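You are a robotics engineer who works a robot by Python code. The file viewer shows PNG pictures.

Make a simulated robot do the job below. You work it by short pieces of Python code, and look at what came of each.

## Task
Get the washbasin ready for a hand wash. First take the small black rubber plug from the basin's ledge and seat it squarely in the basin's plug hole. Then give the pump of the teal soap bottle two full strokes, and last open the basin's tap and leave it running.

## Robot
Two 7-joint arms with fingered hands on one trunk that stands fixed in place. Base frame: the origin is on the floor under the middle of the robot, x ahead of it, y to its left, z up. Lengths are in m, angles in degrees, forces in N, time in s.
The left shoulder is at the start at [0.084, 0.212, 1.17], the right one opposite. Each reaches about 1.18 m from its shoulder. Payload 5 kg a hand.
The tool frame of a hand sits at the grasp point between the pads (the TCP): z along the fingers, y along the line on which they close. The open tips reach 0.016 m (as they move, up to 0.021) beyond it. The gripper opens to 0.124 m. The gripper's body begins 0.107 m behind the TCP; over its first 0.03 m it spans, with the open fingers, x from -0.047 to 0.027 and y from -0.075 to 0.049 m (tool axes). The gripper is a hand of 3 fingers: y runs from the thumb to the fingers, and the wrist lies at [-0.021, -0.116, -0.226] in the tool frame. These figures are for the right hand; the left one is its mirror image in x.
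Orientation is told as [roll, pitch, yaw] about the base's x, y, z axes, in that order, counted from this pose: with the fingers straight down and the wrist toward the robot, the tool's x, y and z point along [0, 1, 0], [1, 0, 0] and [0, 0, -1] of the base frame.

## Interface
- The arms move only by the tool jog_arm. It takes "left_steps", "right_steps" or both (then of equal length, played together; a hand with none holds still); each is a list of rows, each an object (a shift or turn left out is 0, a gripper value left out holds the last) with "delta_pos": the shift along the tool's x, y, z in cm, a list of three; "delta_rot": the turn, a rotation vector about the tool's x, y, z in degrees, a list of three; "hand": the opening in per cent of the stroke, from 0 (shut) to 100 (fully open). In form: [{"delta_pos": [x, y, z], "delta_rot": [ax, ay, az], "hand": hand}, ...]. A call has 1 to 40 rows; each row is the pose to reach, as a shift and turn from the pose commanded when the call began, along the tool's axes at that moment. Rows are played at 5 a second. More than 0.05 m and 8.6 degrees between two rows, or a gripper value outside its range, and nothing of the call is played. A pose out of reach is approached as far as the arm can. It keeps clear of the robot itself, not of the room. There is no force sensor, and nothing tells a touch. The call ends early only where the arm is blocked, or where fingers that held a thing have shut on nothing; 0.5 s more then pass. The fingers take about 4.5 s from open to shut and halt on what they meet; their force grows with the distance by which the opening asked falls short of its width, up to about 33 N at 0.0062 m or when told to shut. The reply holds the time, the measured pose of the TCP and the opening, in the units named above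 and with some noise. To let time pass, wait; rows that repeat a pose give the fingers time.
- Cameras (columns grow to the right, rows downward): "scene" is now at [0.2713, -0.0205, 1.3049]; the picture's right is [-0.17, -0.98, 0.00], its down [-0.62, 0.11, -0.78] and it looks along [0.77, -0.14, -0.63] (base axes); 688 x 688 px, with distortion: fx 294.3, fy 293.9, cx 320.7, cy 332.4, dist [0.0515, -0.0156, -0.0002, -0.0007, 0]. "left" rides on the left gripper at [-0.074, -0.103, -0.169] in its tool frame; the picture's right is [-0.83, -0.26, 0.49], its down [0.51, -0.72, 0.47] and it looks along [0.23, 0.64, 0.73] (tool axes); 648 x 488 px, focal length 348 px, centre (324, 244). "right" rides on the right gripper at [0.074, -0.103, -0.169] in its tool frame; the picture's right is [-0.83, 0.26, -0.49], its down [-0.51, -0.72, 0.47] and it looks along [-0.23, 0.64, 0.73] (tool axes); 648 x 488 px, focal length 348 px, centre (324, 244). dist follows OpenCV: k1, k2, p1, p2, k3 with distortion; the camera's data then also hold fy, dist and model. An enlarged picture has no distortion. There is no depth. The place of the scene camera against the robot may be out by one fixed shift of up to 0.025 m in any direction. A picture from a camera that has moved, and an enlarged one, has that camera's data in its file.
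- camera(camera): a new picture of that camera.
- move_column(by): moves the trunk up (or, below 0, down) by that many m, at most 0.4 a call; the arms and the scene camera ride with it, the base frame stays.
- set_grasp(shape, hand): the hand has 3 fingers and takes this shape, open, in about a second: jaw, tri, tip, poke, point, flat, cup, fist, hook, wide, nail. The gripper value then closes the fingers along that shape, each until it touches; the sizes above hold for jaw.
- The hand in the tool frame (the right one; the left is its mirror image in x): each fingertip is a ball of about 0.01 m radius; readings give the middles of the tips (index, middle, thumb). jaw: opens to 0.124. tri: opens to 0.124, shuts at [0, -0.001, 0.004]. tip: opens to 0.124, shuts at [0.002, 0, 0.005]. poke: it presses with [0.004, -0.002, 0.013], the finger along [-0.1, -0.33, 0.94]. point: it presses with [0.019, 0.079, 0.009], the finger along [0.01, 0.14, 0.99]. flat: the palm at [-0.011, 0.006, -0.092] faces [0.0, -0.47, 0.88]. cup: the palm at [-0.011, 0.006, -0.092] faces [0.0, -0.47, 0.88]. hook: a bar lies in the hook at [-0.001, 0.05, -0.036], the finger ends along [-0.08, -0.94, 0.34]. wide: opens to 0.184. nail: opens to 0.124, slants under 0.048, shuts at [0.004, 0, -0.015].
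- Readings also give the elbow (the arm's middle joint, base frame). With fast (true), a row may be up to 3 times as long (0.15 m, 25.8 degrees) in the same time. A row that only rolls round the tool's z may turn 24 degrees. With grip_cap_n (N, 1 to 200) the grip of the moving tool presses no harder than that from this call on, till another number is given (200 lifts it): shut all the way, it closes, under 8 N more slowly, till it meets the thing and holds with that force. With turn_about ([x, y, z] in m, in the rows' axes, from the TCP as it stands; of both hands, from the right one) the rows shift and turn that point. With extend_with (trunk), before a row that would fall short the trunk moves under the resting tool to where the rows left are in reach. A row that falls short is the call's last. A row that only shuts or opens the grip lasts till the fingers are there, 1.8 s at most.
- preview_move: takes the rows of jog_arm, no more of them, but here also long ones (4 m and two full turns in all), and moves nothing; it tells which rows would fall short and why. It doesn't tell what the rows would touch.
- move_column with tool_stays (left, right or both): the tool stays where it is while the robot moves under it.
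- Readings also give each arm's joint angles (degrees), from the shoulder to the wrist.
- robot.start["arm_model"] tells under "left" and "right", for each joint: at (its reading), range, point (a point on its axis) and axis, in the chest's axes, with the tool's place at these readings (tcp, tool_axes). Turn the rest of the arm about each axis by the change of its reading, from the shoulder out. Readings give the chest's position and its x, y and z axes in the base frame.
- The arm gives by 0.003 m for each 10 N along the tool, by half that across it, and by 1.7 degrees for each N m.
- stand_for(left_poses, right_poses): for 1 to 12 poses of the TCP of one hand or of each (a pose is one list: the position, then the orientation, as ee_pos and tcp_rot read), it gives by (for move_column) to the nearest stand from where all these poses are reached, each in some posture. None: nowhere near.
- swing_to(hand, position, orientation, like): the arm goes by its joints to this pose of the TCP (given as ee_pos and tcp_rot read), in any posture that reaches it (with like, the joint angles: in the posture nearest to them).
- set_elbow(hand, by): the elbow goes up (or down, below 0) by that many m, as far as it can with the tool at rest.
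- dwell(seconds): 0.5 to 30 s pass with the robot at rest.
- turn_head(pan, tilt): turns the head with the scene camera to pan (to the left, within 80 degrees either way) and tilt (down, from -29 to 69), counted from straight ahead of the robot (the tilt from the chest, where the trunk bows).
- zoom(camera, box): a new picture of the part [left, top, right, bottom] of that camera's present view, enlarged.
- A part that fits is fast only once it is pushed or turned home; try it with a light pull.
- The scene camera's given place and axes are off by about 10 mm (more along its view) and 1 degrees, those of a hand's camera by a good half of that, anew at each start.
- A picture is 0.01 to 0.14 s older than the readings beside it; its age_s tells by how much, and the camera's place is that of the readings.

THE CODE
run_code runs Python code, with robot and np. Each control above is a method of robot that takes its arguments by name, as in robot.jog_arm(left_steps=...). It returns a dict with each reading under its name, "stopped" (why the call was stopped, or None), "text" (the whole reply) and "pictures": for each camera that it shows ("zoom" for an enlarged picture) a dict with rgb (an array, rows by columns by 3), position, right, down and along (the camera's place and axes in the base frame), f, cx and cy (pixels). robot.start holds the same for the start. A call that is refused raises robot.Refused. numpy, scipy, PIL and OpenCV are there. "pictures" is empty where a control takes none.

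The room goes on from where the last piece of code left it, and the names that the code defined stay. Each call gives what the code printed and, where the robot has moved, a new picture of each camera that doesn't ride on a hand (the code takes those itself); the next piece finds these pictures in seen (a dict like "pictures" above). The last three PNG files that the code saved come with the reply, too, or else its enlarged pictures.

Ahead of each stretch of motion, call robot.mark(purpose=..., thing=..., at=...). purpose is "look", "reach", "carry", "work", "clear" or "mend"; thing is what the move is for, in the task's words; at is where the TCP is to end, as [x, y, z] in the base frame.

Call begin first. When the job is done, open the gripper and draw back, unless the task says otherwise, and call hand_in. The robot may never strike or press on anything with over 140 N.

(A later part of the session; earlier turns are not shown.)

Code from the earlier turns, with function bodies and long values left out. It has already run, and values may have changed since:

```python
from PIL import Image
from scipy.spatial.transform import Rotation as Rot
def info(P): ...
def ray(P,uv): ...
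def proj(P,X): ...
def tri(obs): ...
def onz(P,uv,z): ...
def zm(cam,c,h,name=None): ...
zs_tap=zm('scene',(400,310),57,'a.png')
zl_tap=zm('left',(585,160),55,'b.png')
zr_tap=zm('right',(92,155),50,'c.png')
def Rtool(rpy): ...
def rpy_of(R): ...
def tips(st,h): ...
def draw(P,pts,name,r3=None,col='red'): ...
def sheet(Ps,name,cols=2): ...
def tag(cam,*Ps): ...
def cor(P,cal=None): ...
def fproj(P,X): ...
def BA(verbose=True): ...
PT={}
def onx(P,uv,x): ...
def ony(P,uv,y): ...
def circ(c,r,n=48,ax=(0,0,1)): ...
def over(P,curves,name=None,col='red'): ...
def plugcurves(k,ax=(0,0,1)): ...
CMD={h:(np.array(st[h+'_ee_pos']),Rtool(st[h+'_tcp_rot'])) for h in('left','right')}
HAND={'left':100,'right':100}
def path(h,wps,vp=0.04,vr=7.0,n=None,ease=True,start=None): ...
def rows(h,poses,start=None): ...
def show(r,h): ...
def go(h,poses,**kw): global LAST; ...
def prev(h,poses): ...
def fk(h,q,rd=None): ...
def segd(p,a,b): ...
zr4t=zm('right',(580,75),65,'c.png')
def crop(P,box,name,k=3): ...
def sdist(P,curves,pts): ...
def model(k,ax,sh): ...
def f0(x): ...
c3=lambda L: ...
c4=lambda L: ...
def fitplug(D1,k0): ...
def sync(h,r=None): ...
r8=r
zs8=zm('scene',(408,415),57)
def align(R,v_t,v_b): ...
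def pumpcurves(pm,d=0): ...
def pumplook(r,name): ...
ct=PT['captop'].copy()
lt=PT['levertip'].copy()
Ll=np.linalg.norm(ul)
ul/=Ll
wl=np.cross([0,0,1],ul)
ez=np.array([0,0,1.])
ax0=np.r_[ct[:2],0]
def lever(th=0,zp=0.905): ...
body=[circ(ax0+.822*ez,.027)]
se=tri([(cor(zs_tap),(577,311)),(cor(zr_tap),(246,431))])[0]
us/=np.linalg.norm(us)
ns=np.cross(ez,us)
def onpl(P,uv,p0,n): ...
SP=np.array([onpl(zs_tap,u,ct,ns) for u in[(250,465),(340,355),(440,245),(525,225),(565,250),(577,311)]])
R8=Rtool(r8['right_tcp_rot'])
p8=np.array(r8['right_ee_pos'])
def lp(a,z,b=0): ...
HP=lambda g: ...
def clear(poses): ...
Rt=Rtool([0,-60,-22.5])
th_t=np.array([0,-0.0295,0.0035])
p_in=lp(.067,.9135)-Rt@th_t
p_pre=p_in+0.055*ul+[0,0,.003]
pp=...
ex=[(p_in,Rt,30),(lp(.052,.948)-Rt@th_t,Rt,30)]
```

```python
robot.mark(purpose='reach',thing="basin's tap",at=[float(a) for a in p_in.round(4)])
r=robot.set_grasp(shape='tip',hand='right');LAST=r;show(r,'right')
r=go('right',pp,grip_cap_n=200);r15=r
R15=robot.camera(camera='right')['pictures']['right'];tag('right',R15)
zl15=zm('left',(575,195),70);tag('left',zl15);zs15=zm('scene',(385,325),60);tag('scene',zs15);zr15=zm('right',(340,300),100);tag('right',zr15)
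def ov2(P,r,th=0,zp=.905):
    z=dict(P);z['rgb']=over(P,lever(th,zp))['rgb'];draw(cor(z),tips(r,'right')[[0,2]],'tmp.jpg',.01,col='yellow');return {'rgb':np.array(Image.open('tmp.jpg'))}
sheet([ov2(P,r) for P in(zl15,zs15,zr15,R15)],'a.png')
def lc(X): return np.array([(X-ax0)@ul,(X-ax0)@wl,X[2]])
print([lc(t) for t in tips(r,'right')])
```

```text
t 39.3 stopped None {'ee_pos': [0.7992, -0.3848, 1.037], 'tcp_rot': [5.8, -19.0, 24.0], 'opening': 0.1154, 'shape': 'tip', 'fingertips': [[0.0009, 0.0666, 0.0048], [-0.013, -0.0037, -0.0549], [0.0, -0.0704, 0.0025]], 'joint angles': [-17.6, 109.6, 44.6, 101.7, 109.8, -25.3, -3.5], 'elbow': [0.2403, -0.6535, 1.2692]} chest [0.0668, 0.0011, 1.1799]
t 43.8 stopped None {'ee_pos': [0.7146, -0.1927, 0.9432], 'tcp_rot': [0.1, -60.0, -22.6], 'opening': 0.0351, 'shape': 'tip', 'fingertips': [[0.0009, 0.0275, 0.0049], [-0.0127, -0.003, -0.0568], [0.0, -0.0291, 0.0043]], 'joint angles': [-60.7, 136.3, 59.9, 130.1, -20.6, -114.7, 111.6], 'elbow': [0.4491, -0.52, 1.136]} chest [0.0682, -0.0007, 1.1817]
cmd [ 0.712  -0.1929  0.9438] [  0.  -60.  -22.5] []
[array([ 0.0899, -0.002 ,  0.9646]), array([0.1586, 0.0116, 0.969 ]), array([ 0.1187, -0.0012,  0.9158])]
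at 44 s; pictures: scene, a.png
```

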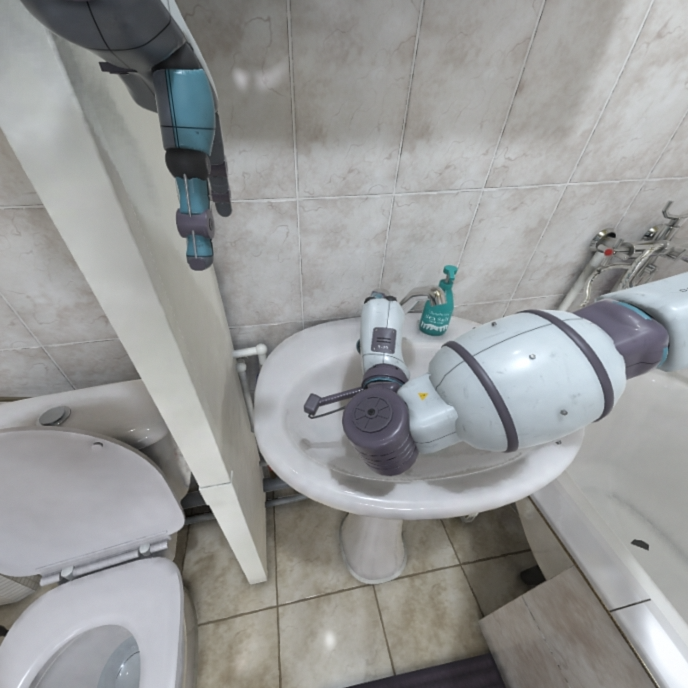

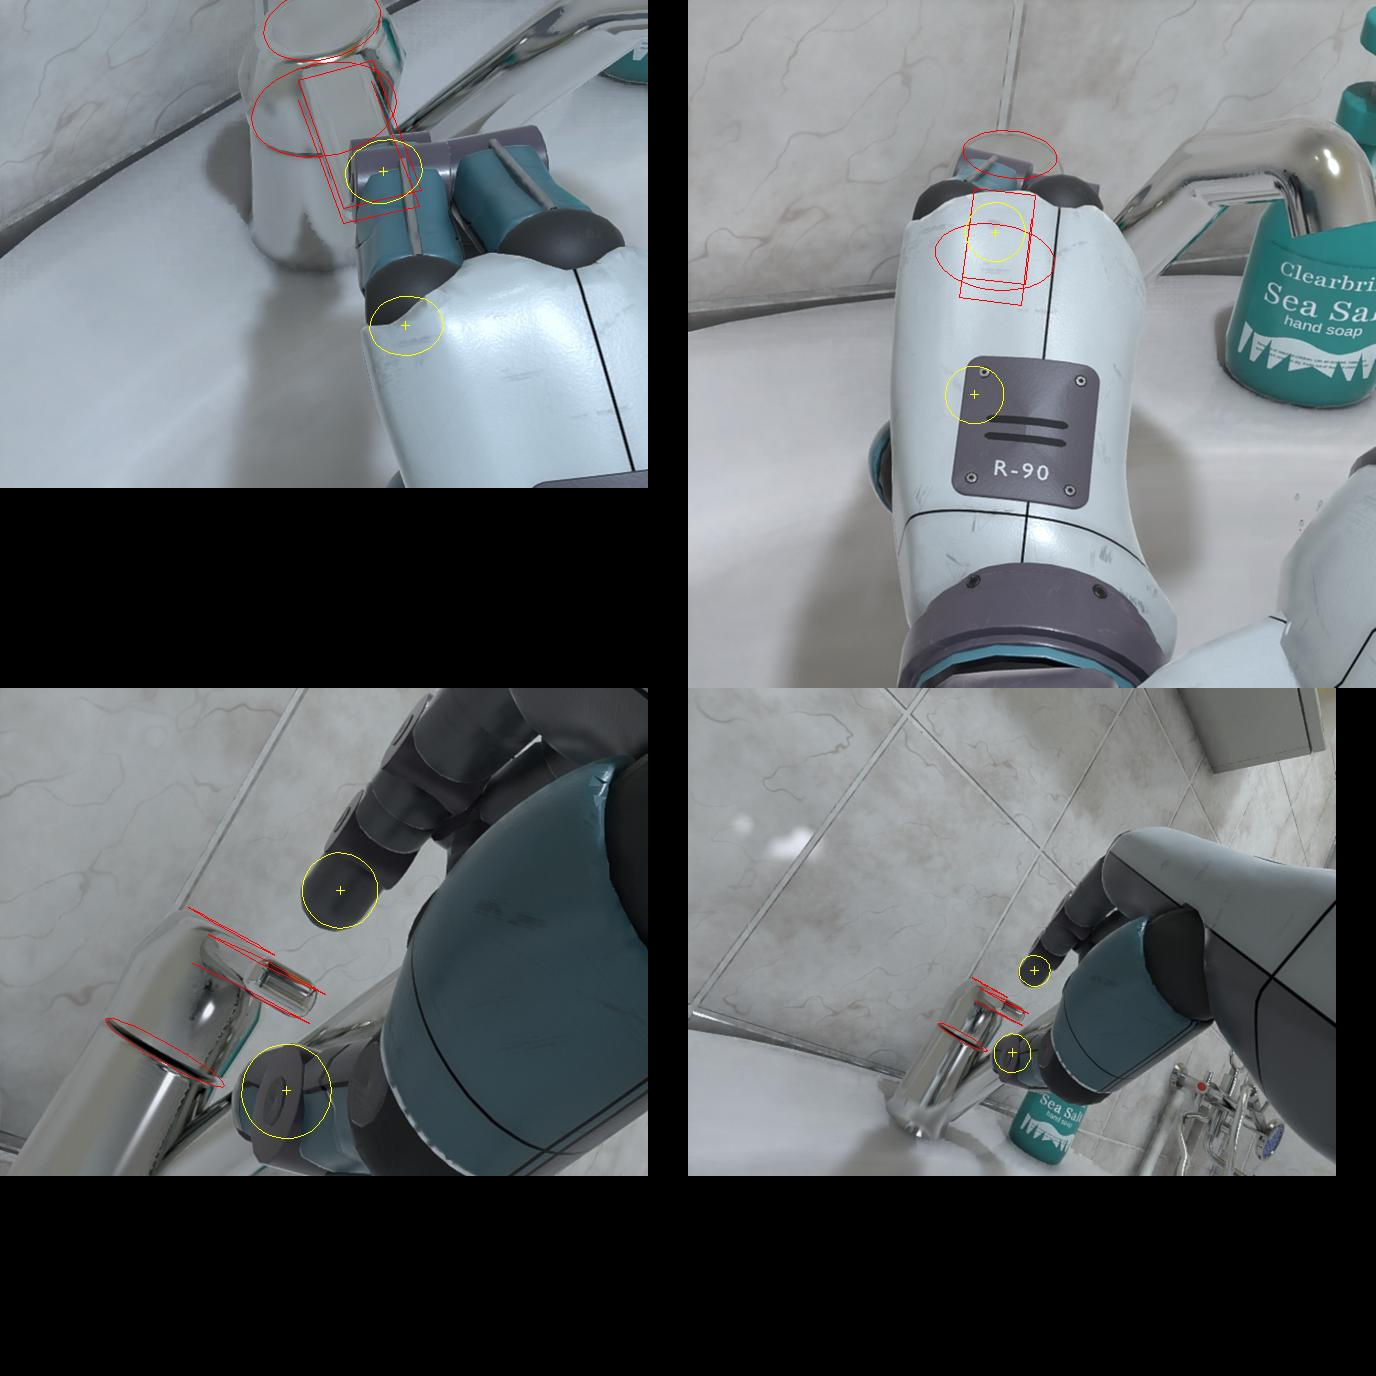

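```python
pc,Rc_=CMD['right'];off=pc-tips(r15,'right')[2]
def thumb_at(a,z,b=0): return lp(a,z,b)+off
def arc(th,a=.068,h=.0205,zp=.90):
    t=np.radians(th);return thumb_at(a*np.cos(t)-h*np.sin(t),zp+a*np.sin(t)+h*np.cos(t))
robot.mark(purpose='work',thing="basin's tap",at=[float(a) for a in arc(25).round(4)])
pp=[(thumb_at(a,z),Rc_,30) for a,z in((.110,.915),(.095,.9145),(.080,.9145),(.070,.916))]+[(arc(t),Rc_,30) for t in(0,4,8,12,15)]
pv=prev('right',pp)
r=go('right',pp);r16=r
def taplook(r,th,zp=.90):
    a=zm('right',(340,300),100);tag('right',a);b=zm('left',(575,165),70);tag('left',b);c=robot.camera(camera='right')['pictures']['right'];tag('right',c)
    print([lc(t) for t in tips(r,'right')])
    sheet([a,ov2(a,r,th,zp),b,c],'a.png');return a,b,c
zr16,zl16,R16=taplook(r,14)
```

```text
every row is in reach
right fingertips at the last pose, as now bent (base frame): [[0.785, -0.223, 0.986], [0.715, -0.209, 0.99], [0.757, -0.213, 0.937]]
t 46.1 stopped None {'ee_pos': [0.7667, -0.2158, 0.9643], 'tcp_rot': [0.0, -60.0, -22.4], 'opening': 0.0382, 'shape': 'tip', 'fingertips': [[0.0009, 0.0275, 0.0049], [-0.0127, -0.003, -0.0568], [0.0006, -0.0305, 0.0043]], 'joint angles': [-57.5, 133.8, 61.5, 125.6, -17.6, -106.4, 111.8], 'elbow': [0.437, -0.5346, 1.1553]} chest [0.0682, -0.0004, 1.1817]
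cmd [ 0.7654 -0.2163  0.9654] [  0.  -60.  -22.5] []
[array([ 0.0329, -0.0007,  0.9857]), array([0.1016, 0.013 , 0.9901]), array([ 0.0625, -0.0003,  0.9357])]
at 47 s; pictures: scene, a.png
```

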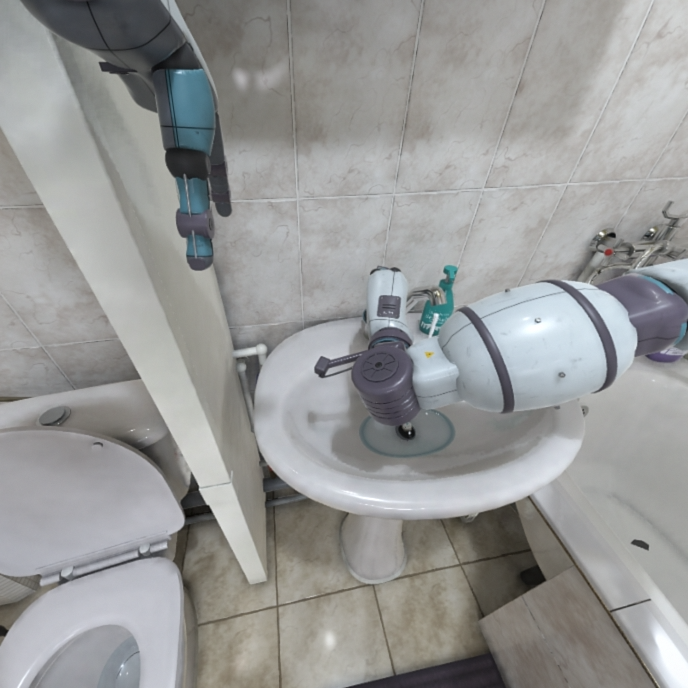

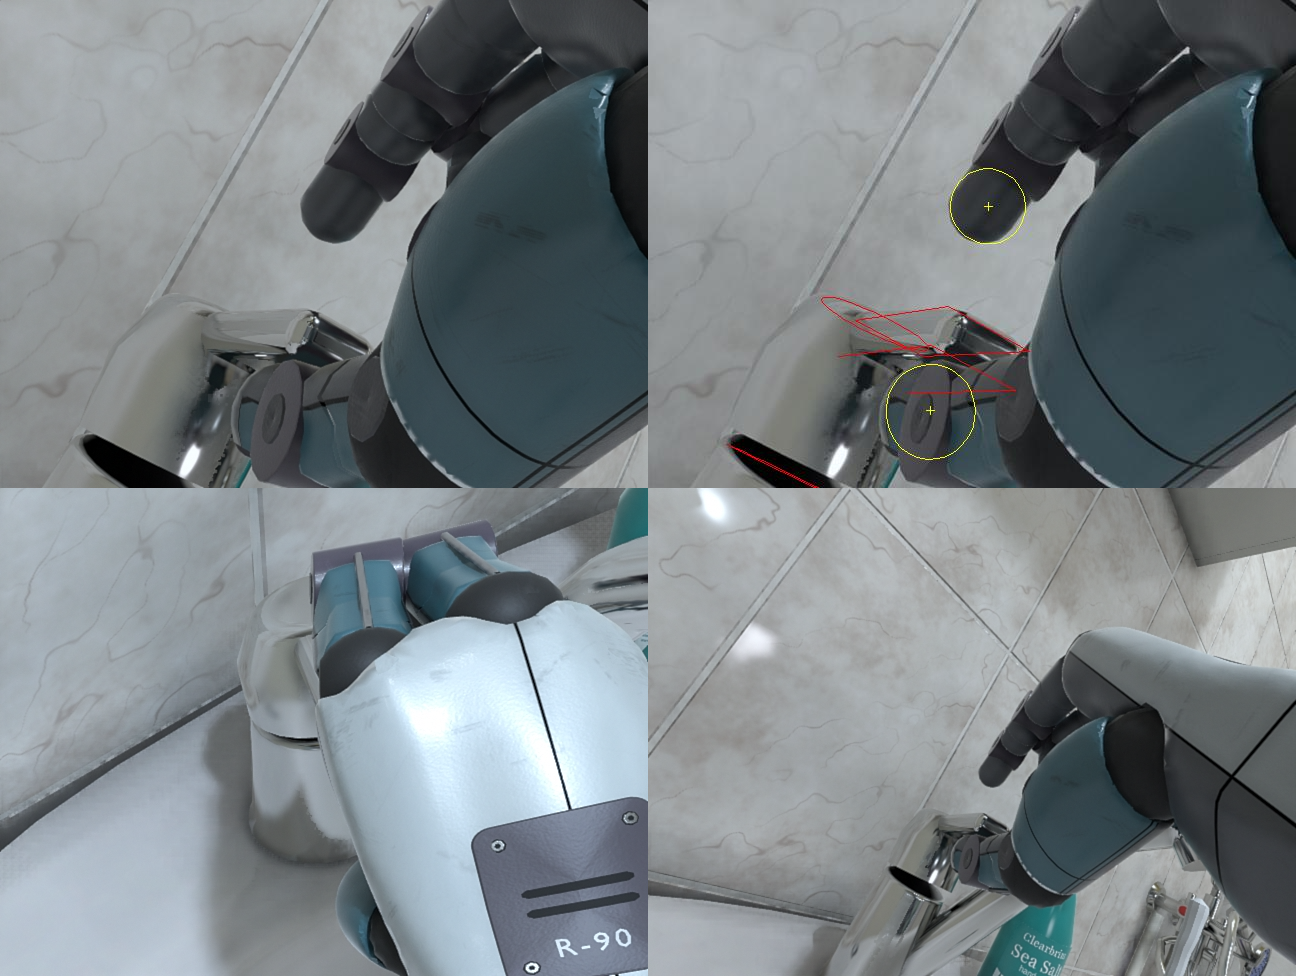

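```python
pp=[(arc(t),Rc_,30) for t in(18.5,22,25)]
r=go('right',pp);r17=r
zr17=zm('right',(320,320),110);tag('right',zr17);print([lc(t) for t in tips(r,'right')],lc(arc(25)-off))
sheet([zr17,ov2(zr17,r,23,.90)],'a.png')
```

```text
t 48.4 stopped None {'ee_pos': [0.7735, -0.2194, 0.9732], 'tcp_rot': [0.0, -60.0, -22.4], 'opening': 0.0372, 'shape': 'tip', 'fingertips': [[0.0009, 0.0275, 0.0049], [-0.0127, -0.003, -0.0568], [-0.0002, -0.0306, 0.0035]], 'joint angles': [-56.7, 133.5, 62.0, 125.1, -16.7, -105.2, 111.4], 'elbow': [0.4386, -0.5368, 1.1627]} chest [0.0681, -0.0003, 1.1817]
cmd [ 0.7723 -0.2191  0.9753] [  0.  -60.  -22.5] []
[array([0.0253, 0.    , 0.9946]), array([0.0939, 0.0138, 0.999 ]), array([0.0555, 0.0012, 0.9449])] [ 0.053  -0.      0.9473]
at 49 s; pictures: scene, a.png
```

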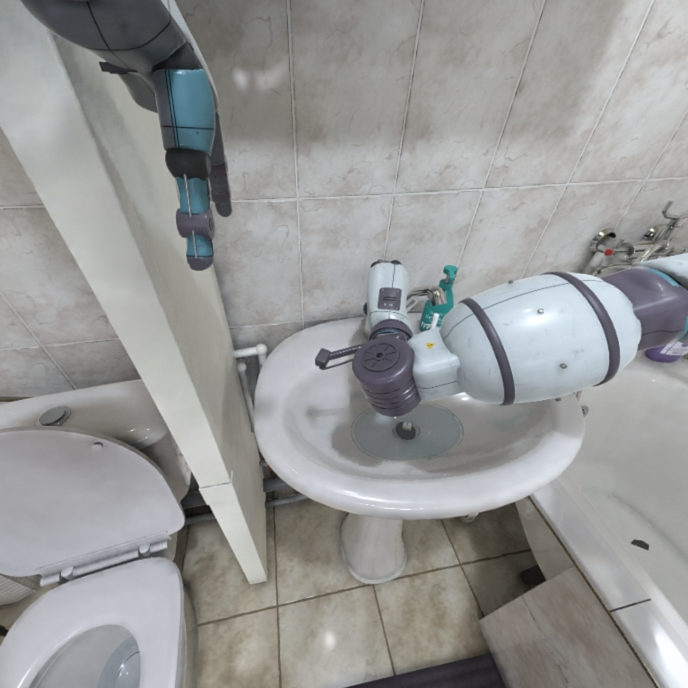

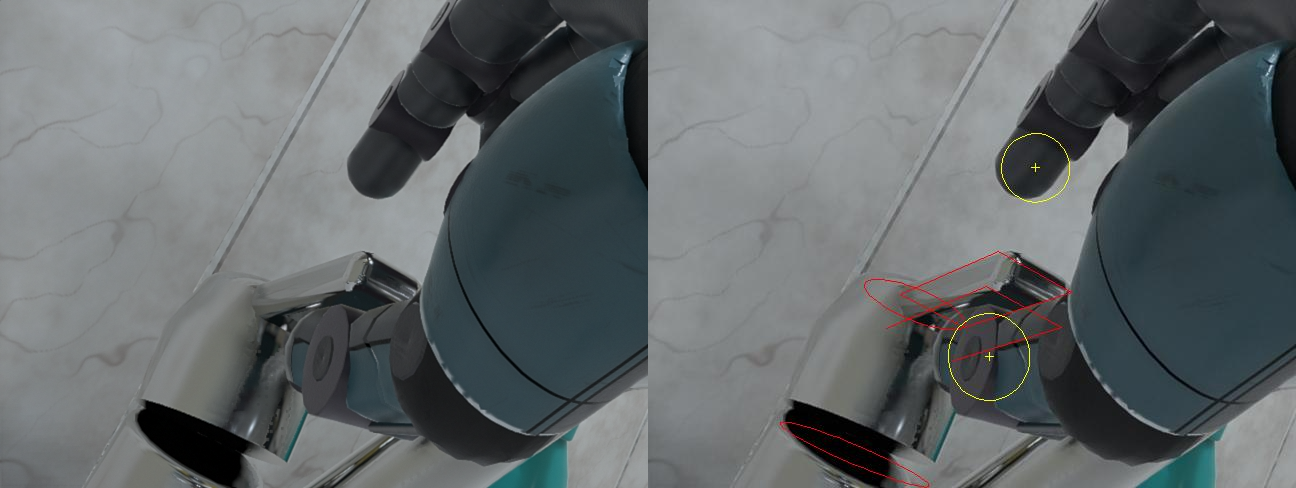

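```python
r=go('right',[(arc(t),Rc_,30) for t in(28,30.5)]);r18=r
zr18=zm('right',(320,320),110);tag('right',zr18);print([lc(t) for t in tips(r,'right')],lc(arc(30.5)-off))
sheet([zr17,zr18],'a.png')
p,R=CMD['right']
back=path('right',[(p+.03*ul+[0,0,.001],R,45),(p+.06*ul+[0,0.004,.010],[0,-57,-20],60),([0.70,-0.165,1.04],[0,-47,-12],80),([0.68,-0.17,1.11],[0,-35,0],100)],vp=0.02,vr=3.5)
pv=prev('right',back);clear(back)
```

```text
t 49.6 stopped None {'ee_pos': [0.7776, -0.2214, 0.9795], 'tcp_rot': [0.1, -59.9, -22.6], 'opening': 0.0372, 'shape': 'tip', 'fingertips': [[0.0009, 0.0275, 0.0049], [-0.0127, -0.003, -0.0568], [-0.0003, -0.0298, 0.003]], 'joint angles': [-56.1, 133.1, 62.3, 124.9, -16.3, -104.5, 111.2], 'elbow': [0.4329, -0.54, 1.1673]} chest [0.0683, -0.0003, 1.1816]
cmd [ 0.7767 -0.2209  0.9801] [  0.  -60.  -22.5] []
[array([0.0207, 0.0004, 1.0008]), array([0.0894, 0.014 , 1.0054]), array([0.0511, 0.0015, 0.9522])] [ 0.0482 -0.      0.9522]
every row is in reach
right fingertips at the last pose, as now bent (base frame): [[0.708, -0.17, 1.121], [0.646, -0.184, 1.154], [0.66, -0.171, 1.09]]
[ 0.7708 -0.2188  0.9802] [  0. -60. -23.] 33 spout 0.021 0 lever -0.006 wrist [ 0.5283 -0.1411  0.9927]
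[ 0.7589 -0.214   0.9806] [  0. -60. -23.] 40 spout 0.025 0 lever -0.005 wrist [ 0.5164 -0.1363  0.9931]
[ 0.7428 -0.2065  0.9819] [ -0. -60. -22.] 48 spout 0.031 5 lever 0.003 wrist [ 0.5001 -0.1295  0.9954]
[ 0.7266 -0.1979  0.987 ] [  0. -58. -21.] 57 spout 0.036 5 lever 0.024 wrist [ 0.4825 -0.1275  1.0084]
[ 0.7174 -0.1897  0.9942] [ -0. -56. -19.] 63 spout 0.046 5 lever 0.04 wrist [ 0.4722 -0.1267  1.0246]
[ 0.7113 -0.1804  1.005 ] [ -0. -54. -17.] 68 spout 0.06 5 lever 0.056 wrist [ 0.4657 -0.1258  1.0457]
[ 0.7066 -0.1718  1.0183] [ -0. -51. -15.] 73 spout 0.075 5 lever 0.071 wrist [ 0.4613 -0.1263  1.0702]
[ 0.7025 -0.1661  1.0321] [ -0. -48. -13.] 77 spout 0.088 5 lever 0.086 wrist [ 0.4582 -0.1301  1.0952]
[ 0.6983 -0.165   1.0449] [  0. -46. -11.] 82 spout 0.098 5 lever 0.099 wrist [ 0.4556 -0.1384  1.118 ]
[ 0.6942 -0.1651  1.0574] [  0. -44.  -9.] 86 spout 0.102 0 lever 0.111 wrist [ 0.4537 -0.1478  1.1401]
[ 0.6902 -0.1654  1.0701] [ -0. -42.  -7.] 90 spout 0.104 0 lever 0.124 wrist [ 0.4527 -0.1576  1.1621]
[ 0.6866 -0.1662  1.083 ] [ -0. -39.  -5.] 93 spout 0.107 0 lever 0.137 wrist [ 0.4525 -0.1678  1.1839]
[ 0.6832 -0.1676  1.0959] [ -0. -37.  -2.] 97 spout 0.11 0 lever 0.15 wrist [ 0.4534 -0.1786  1.2056]
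[ 0.681  -0.1691  1.1054] [ -0. -36.  -1.] 99 spout 0.113 0 lever 0.159 wrist [ 0.4546 -0.1869  1.2211]
[ 0.68 -0.17  1.11] [ -0. -35.   0.] 100 spout 0.114 0 lever 0.164 wrist [ 0.4554 -0.191   1.2286]
at 51 s; pictures: scene, a.png
```

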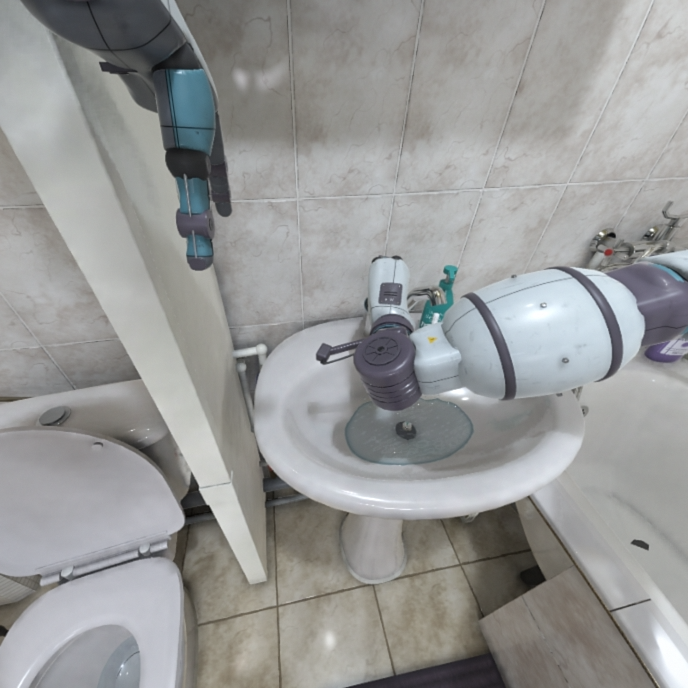

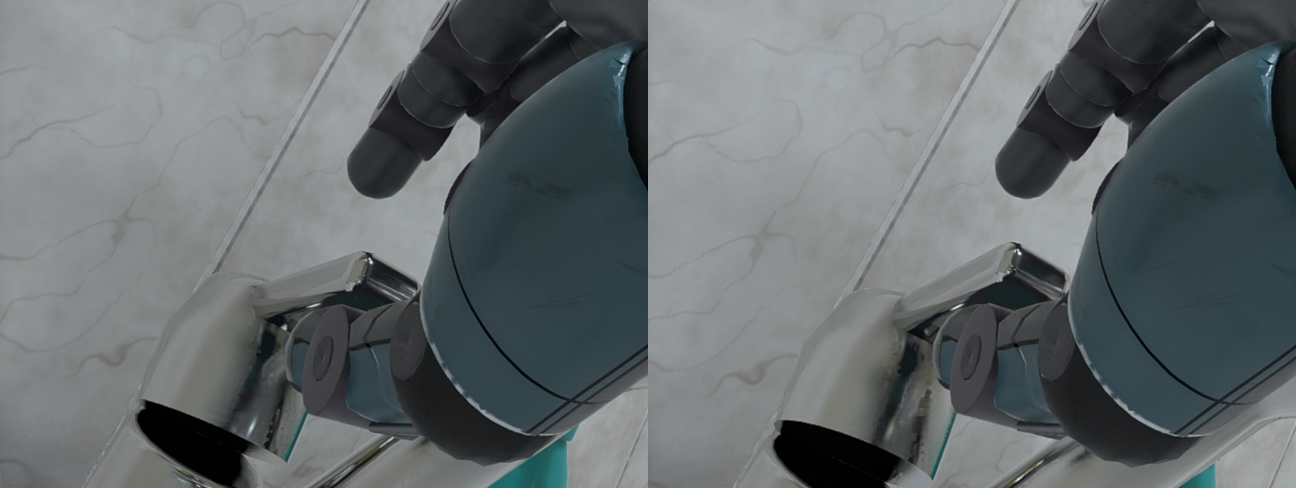

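```python
back=path('right',[(p+.03*ul+[0,0,.001],R,45),(p+.06*ul+[0,0.004,.010],[0,-57,-20],60),([0.70,-0.168,1.045],[0,-46,-12],80),([0.67,-0.19,1.14],[0,-28,5],100)],vp=0.022,vr=4)
robot.mark(purpose='clear',thing="basin's tap",at=[0.67,-0.19,1.14])
r=go('right',back);r19=r
zs19=zm('scene',(405,365),110,'a.png');zs20=zm('scene',(408,415),57);tag('scene',zs20)
im=np.hstack([np.array(Image.fromarray(z['rgb']).crop((240,350,440,550)).resize((600,600),Image.BICUBIC)) for z in(zs8,zs20)]);Image.fromarray(im).save('b.png')
```

```text
t 54.4 stopped None {'ee_pos': [0.6722, -0.1913, 1.1385], 'tcp_rot': [0.0, -27.9, 5.2], 'opening': 0.1131, 'shape': 'tip', 'fingertips': [[0.0002, 0.0672, 0.0036], [-0.0127, -0.003, -0.0568], [0.0, -0.0678, 0.0026]], 'joint angles': [-31.7, 113.7, 79.0, 137.7, 44.7, -68.5, 77.7], 'elbow': [0.2891, -0.638, 1.2625]} chest [0.0671, 0.0012, 1.1808]
cmd [ 0.67 -0.19  1.14] [ -0. -28.   5.] []
at 55 s; pictures: scene, a.png, b.png
```

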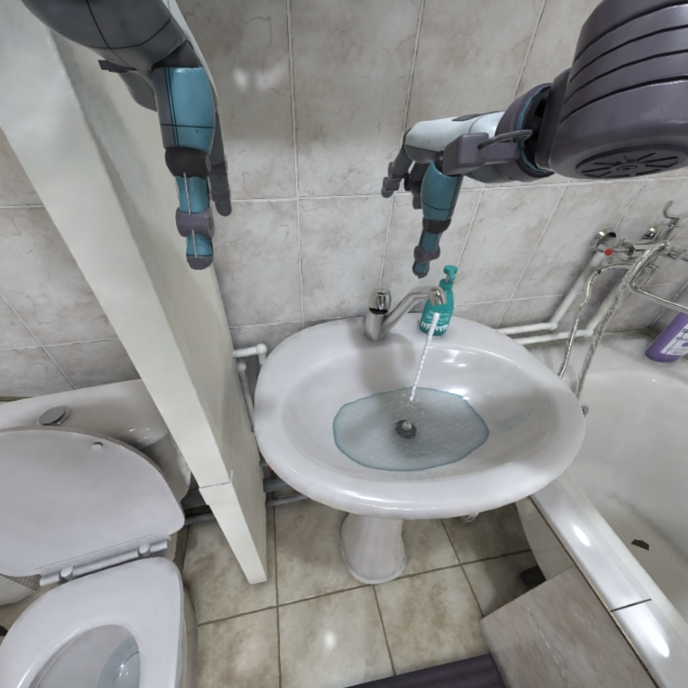

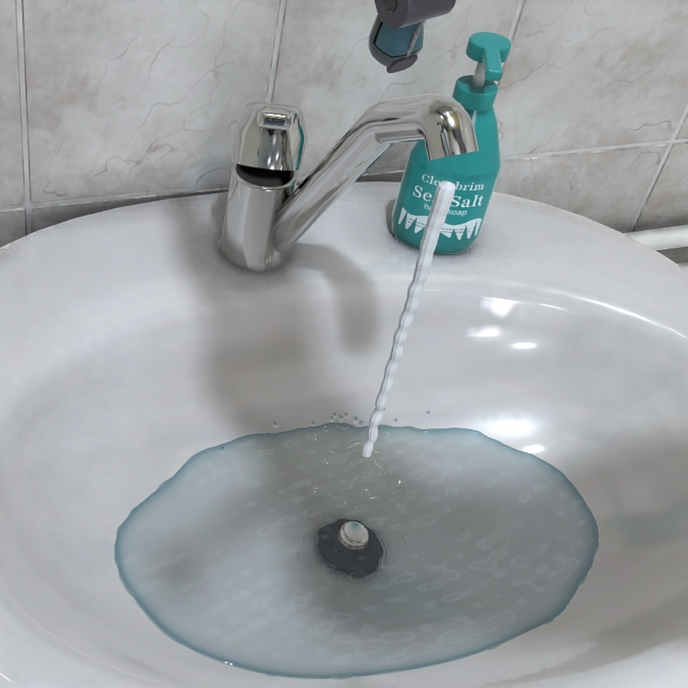

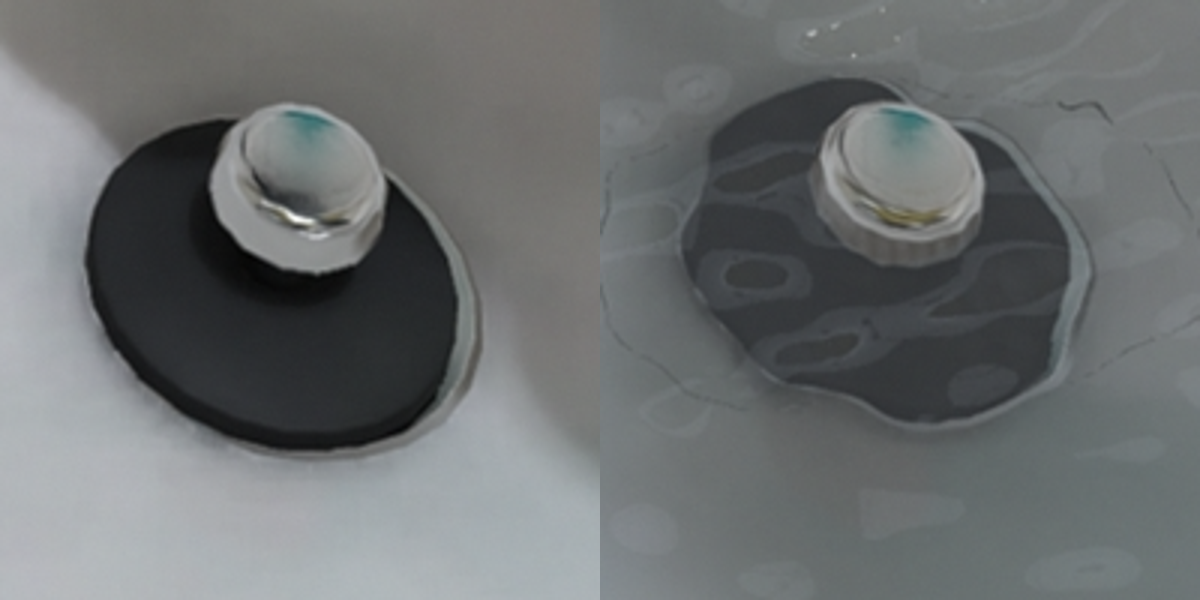

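Request:
hand_in()

```text
Handed in.
```

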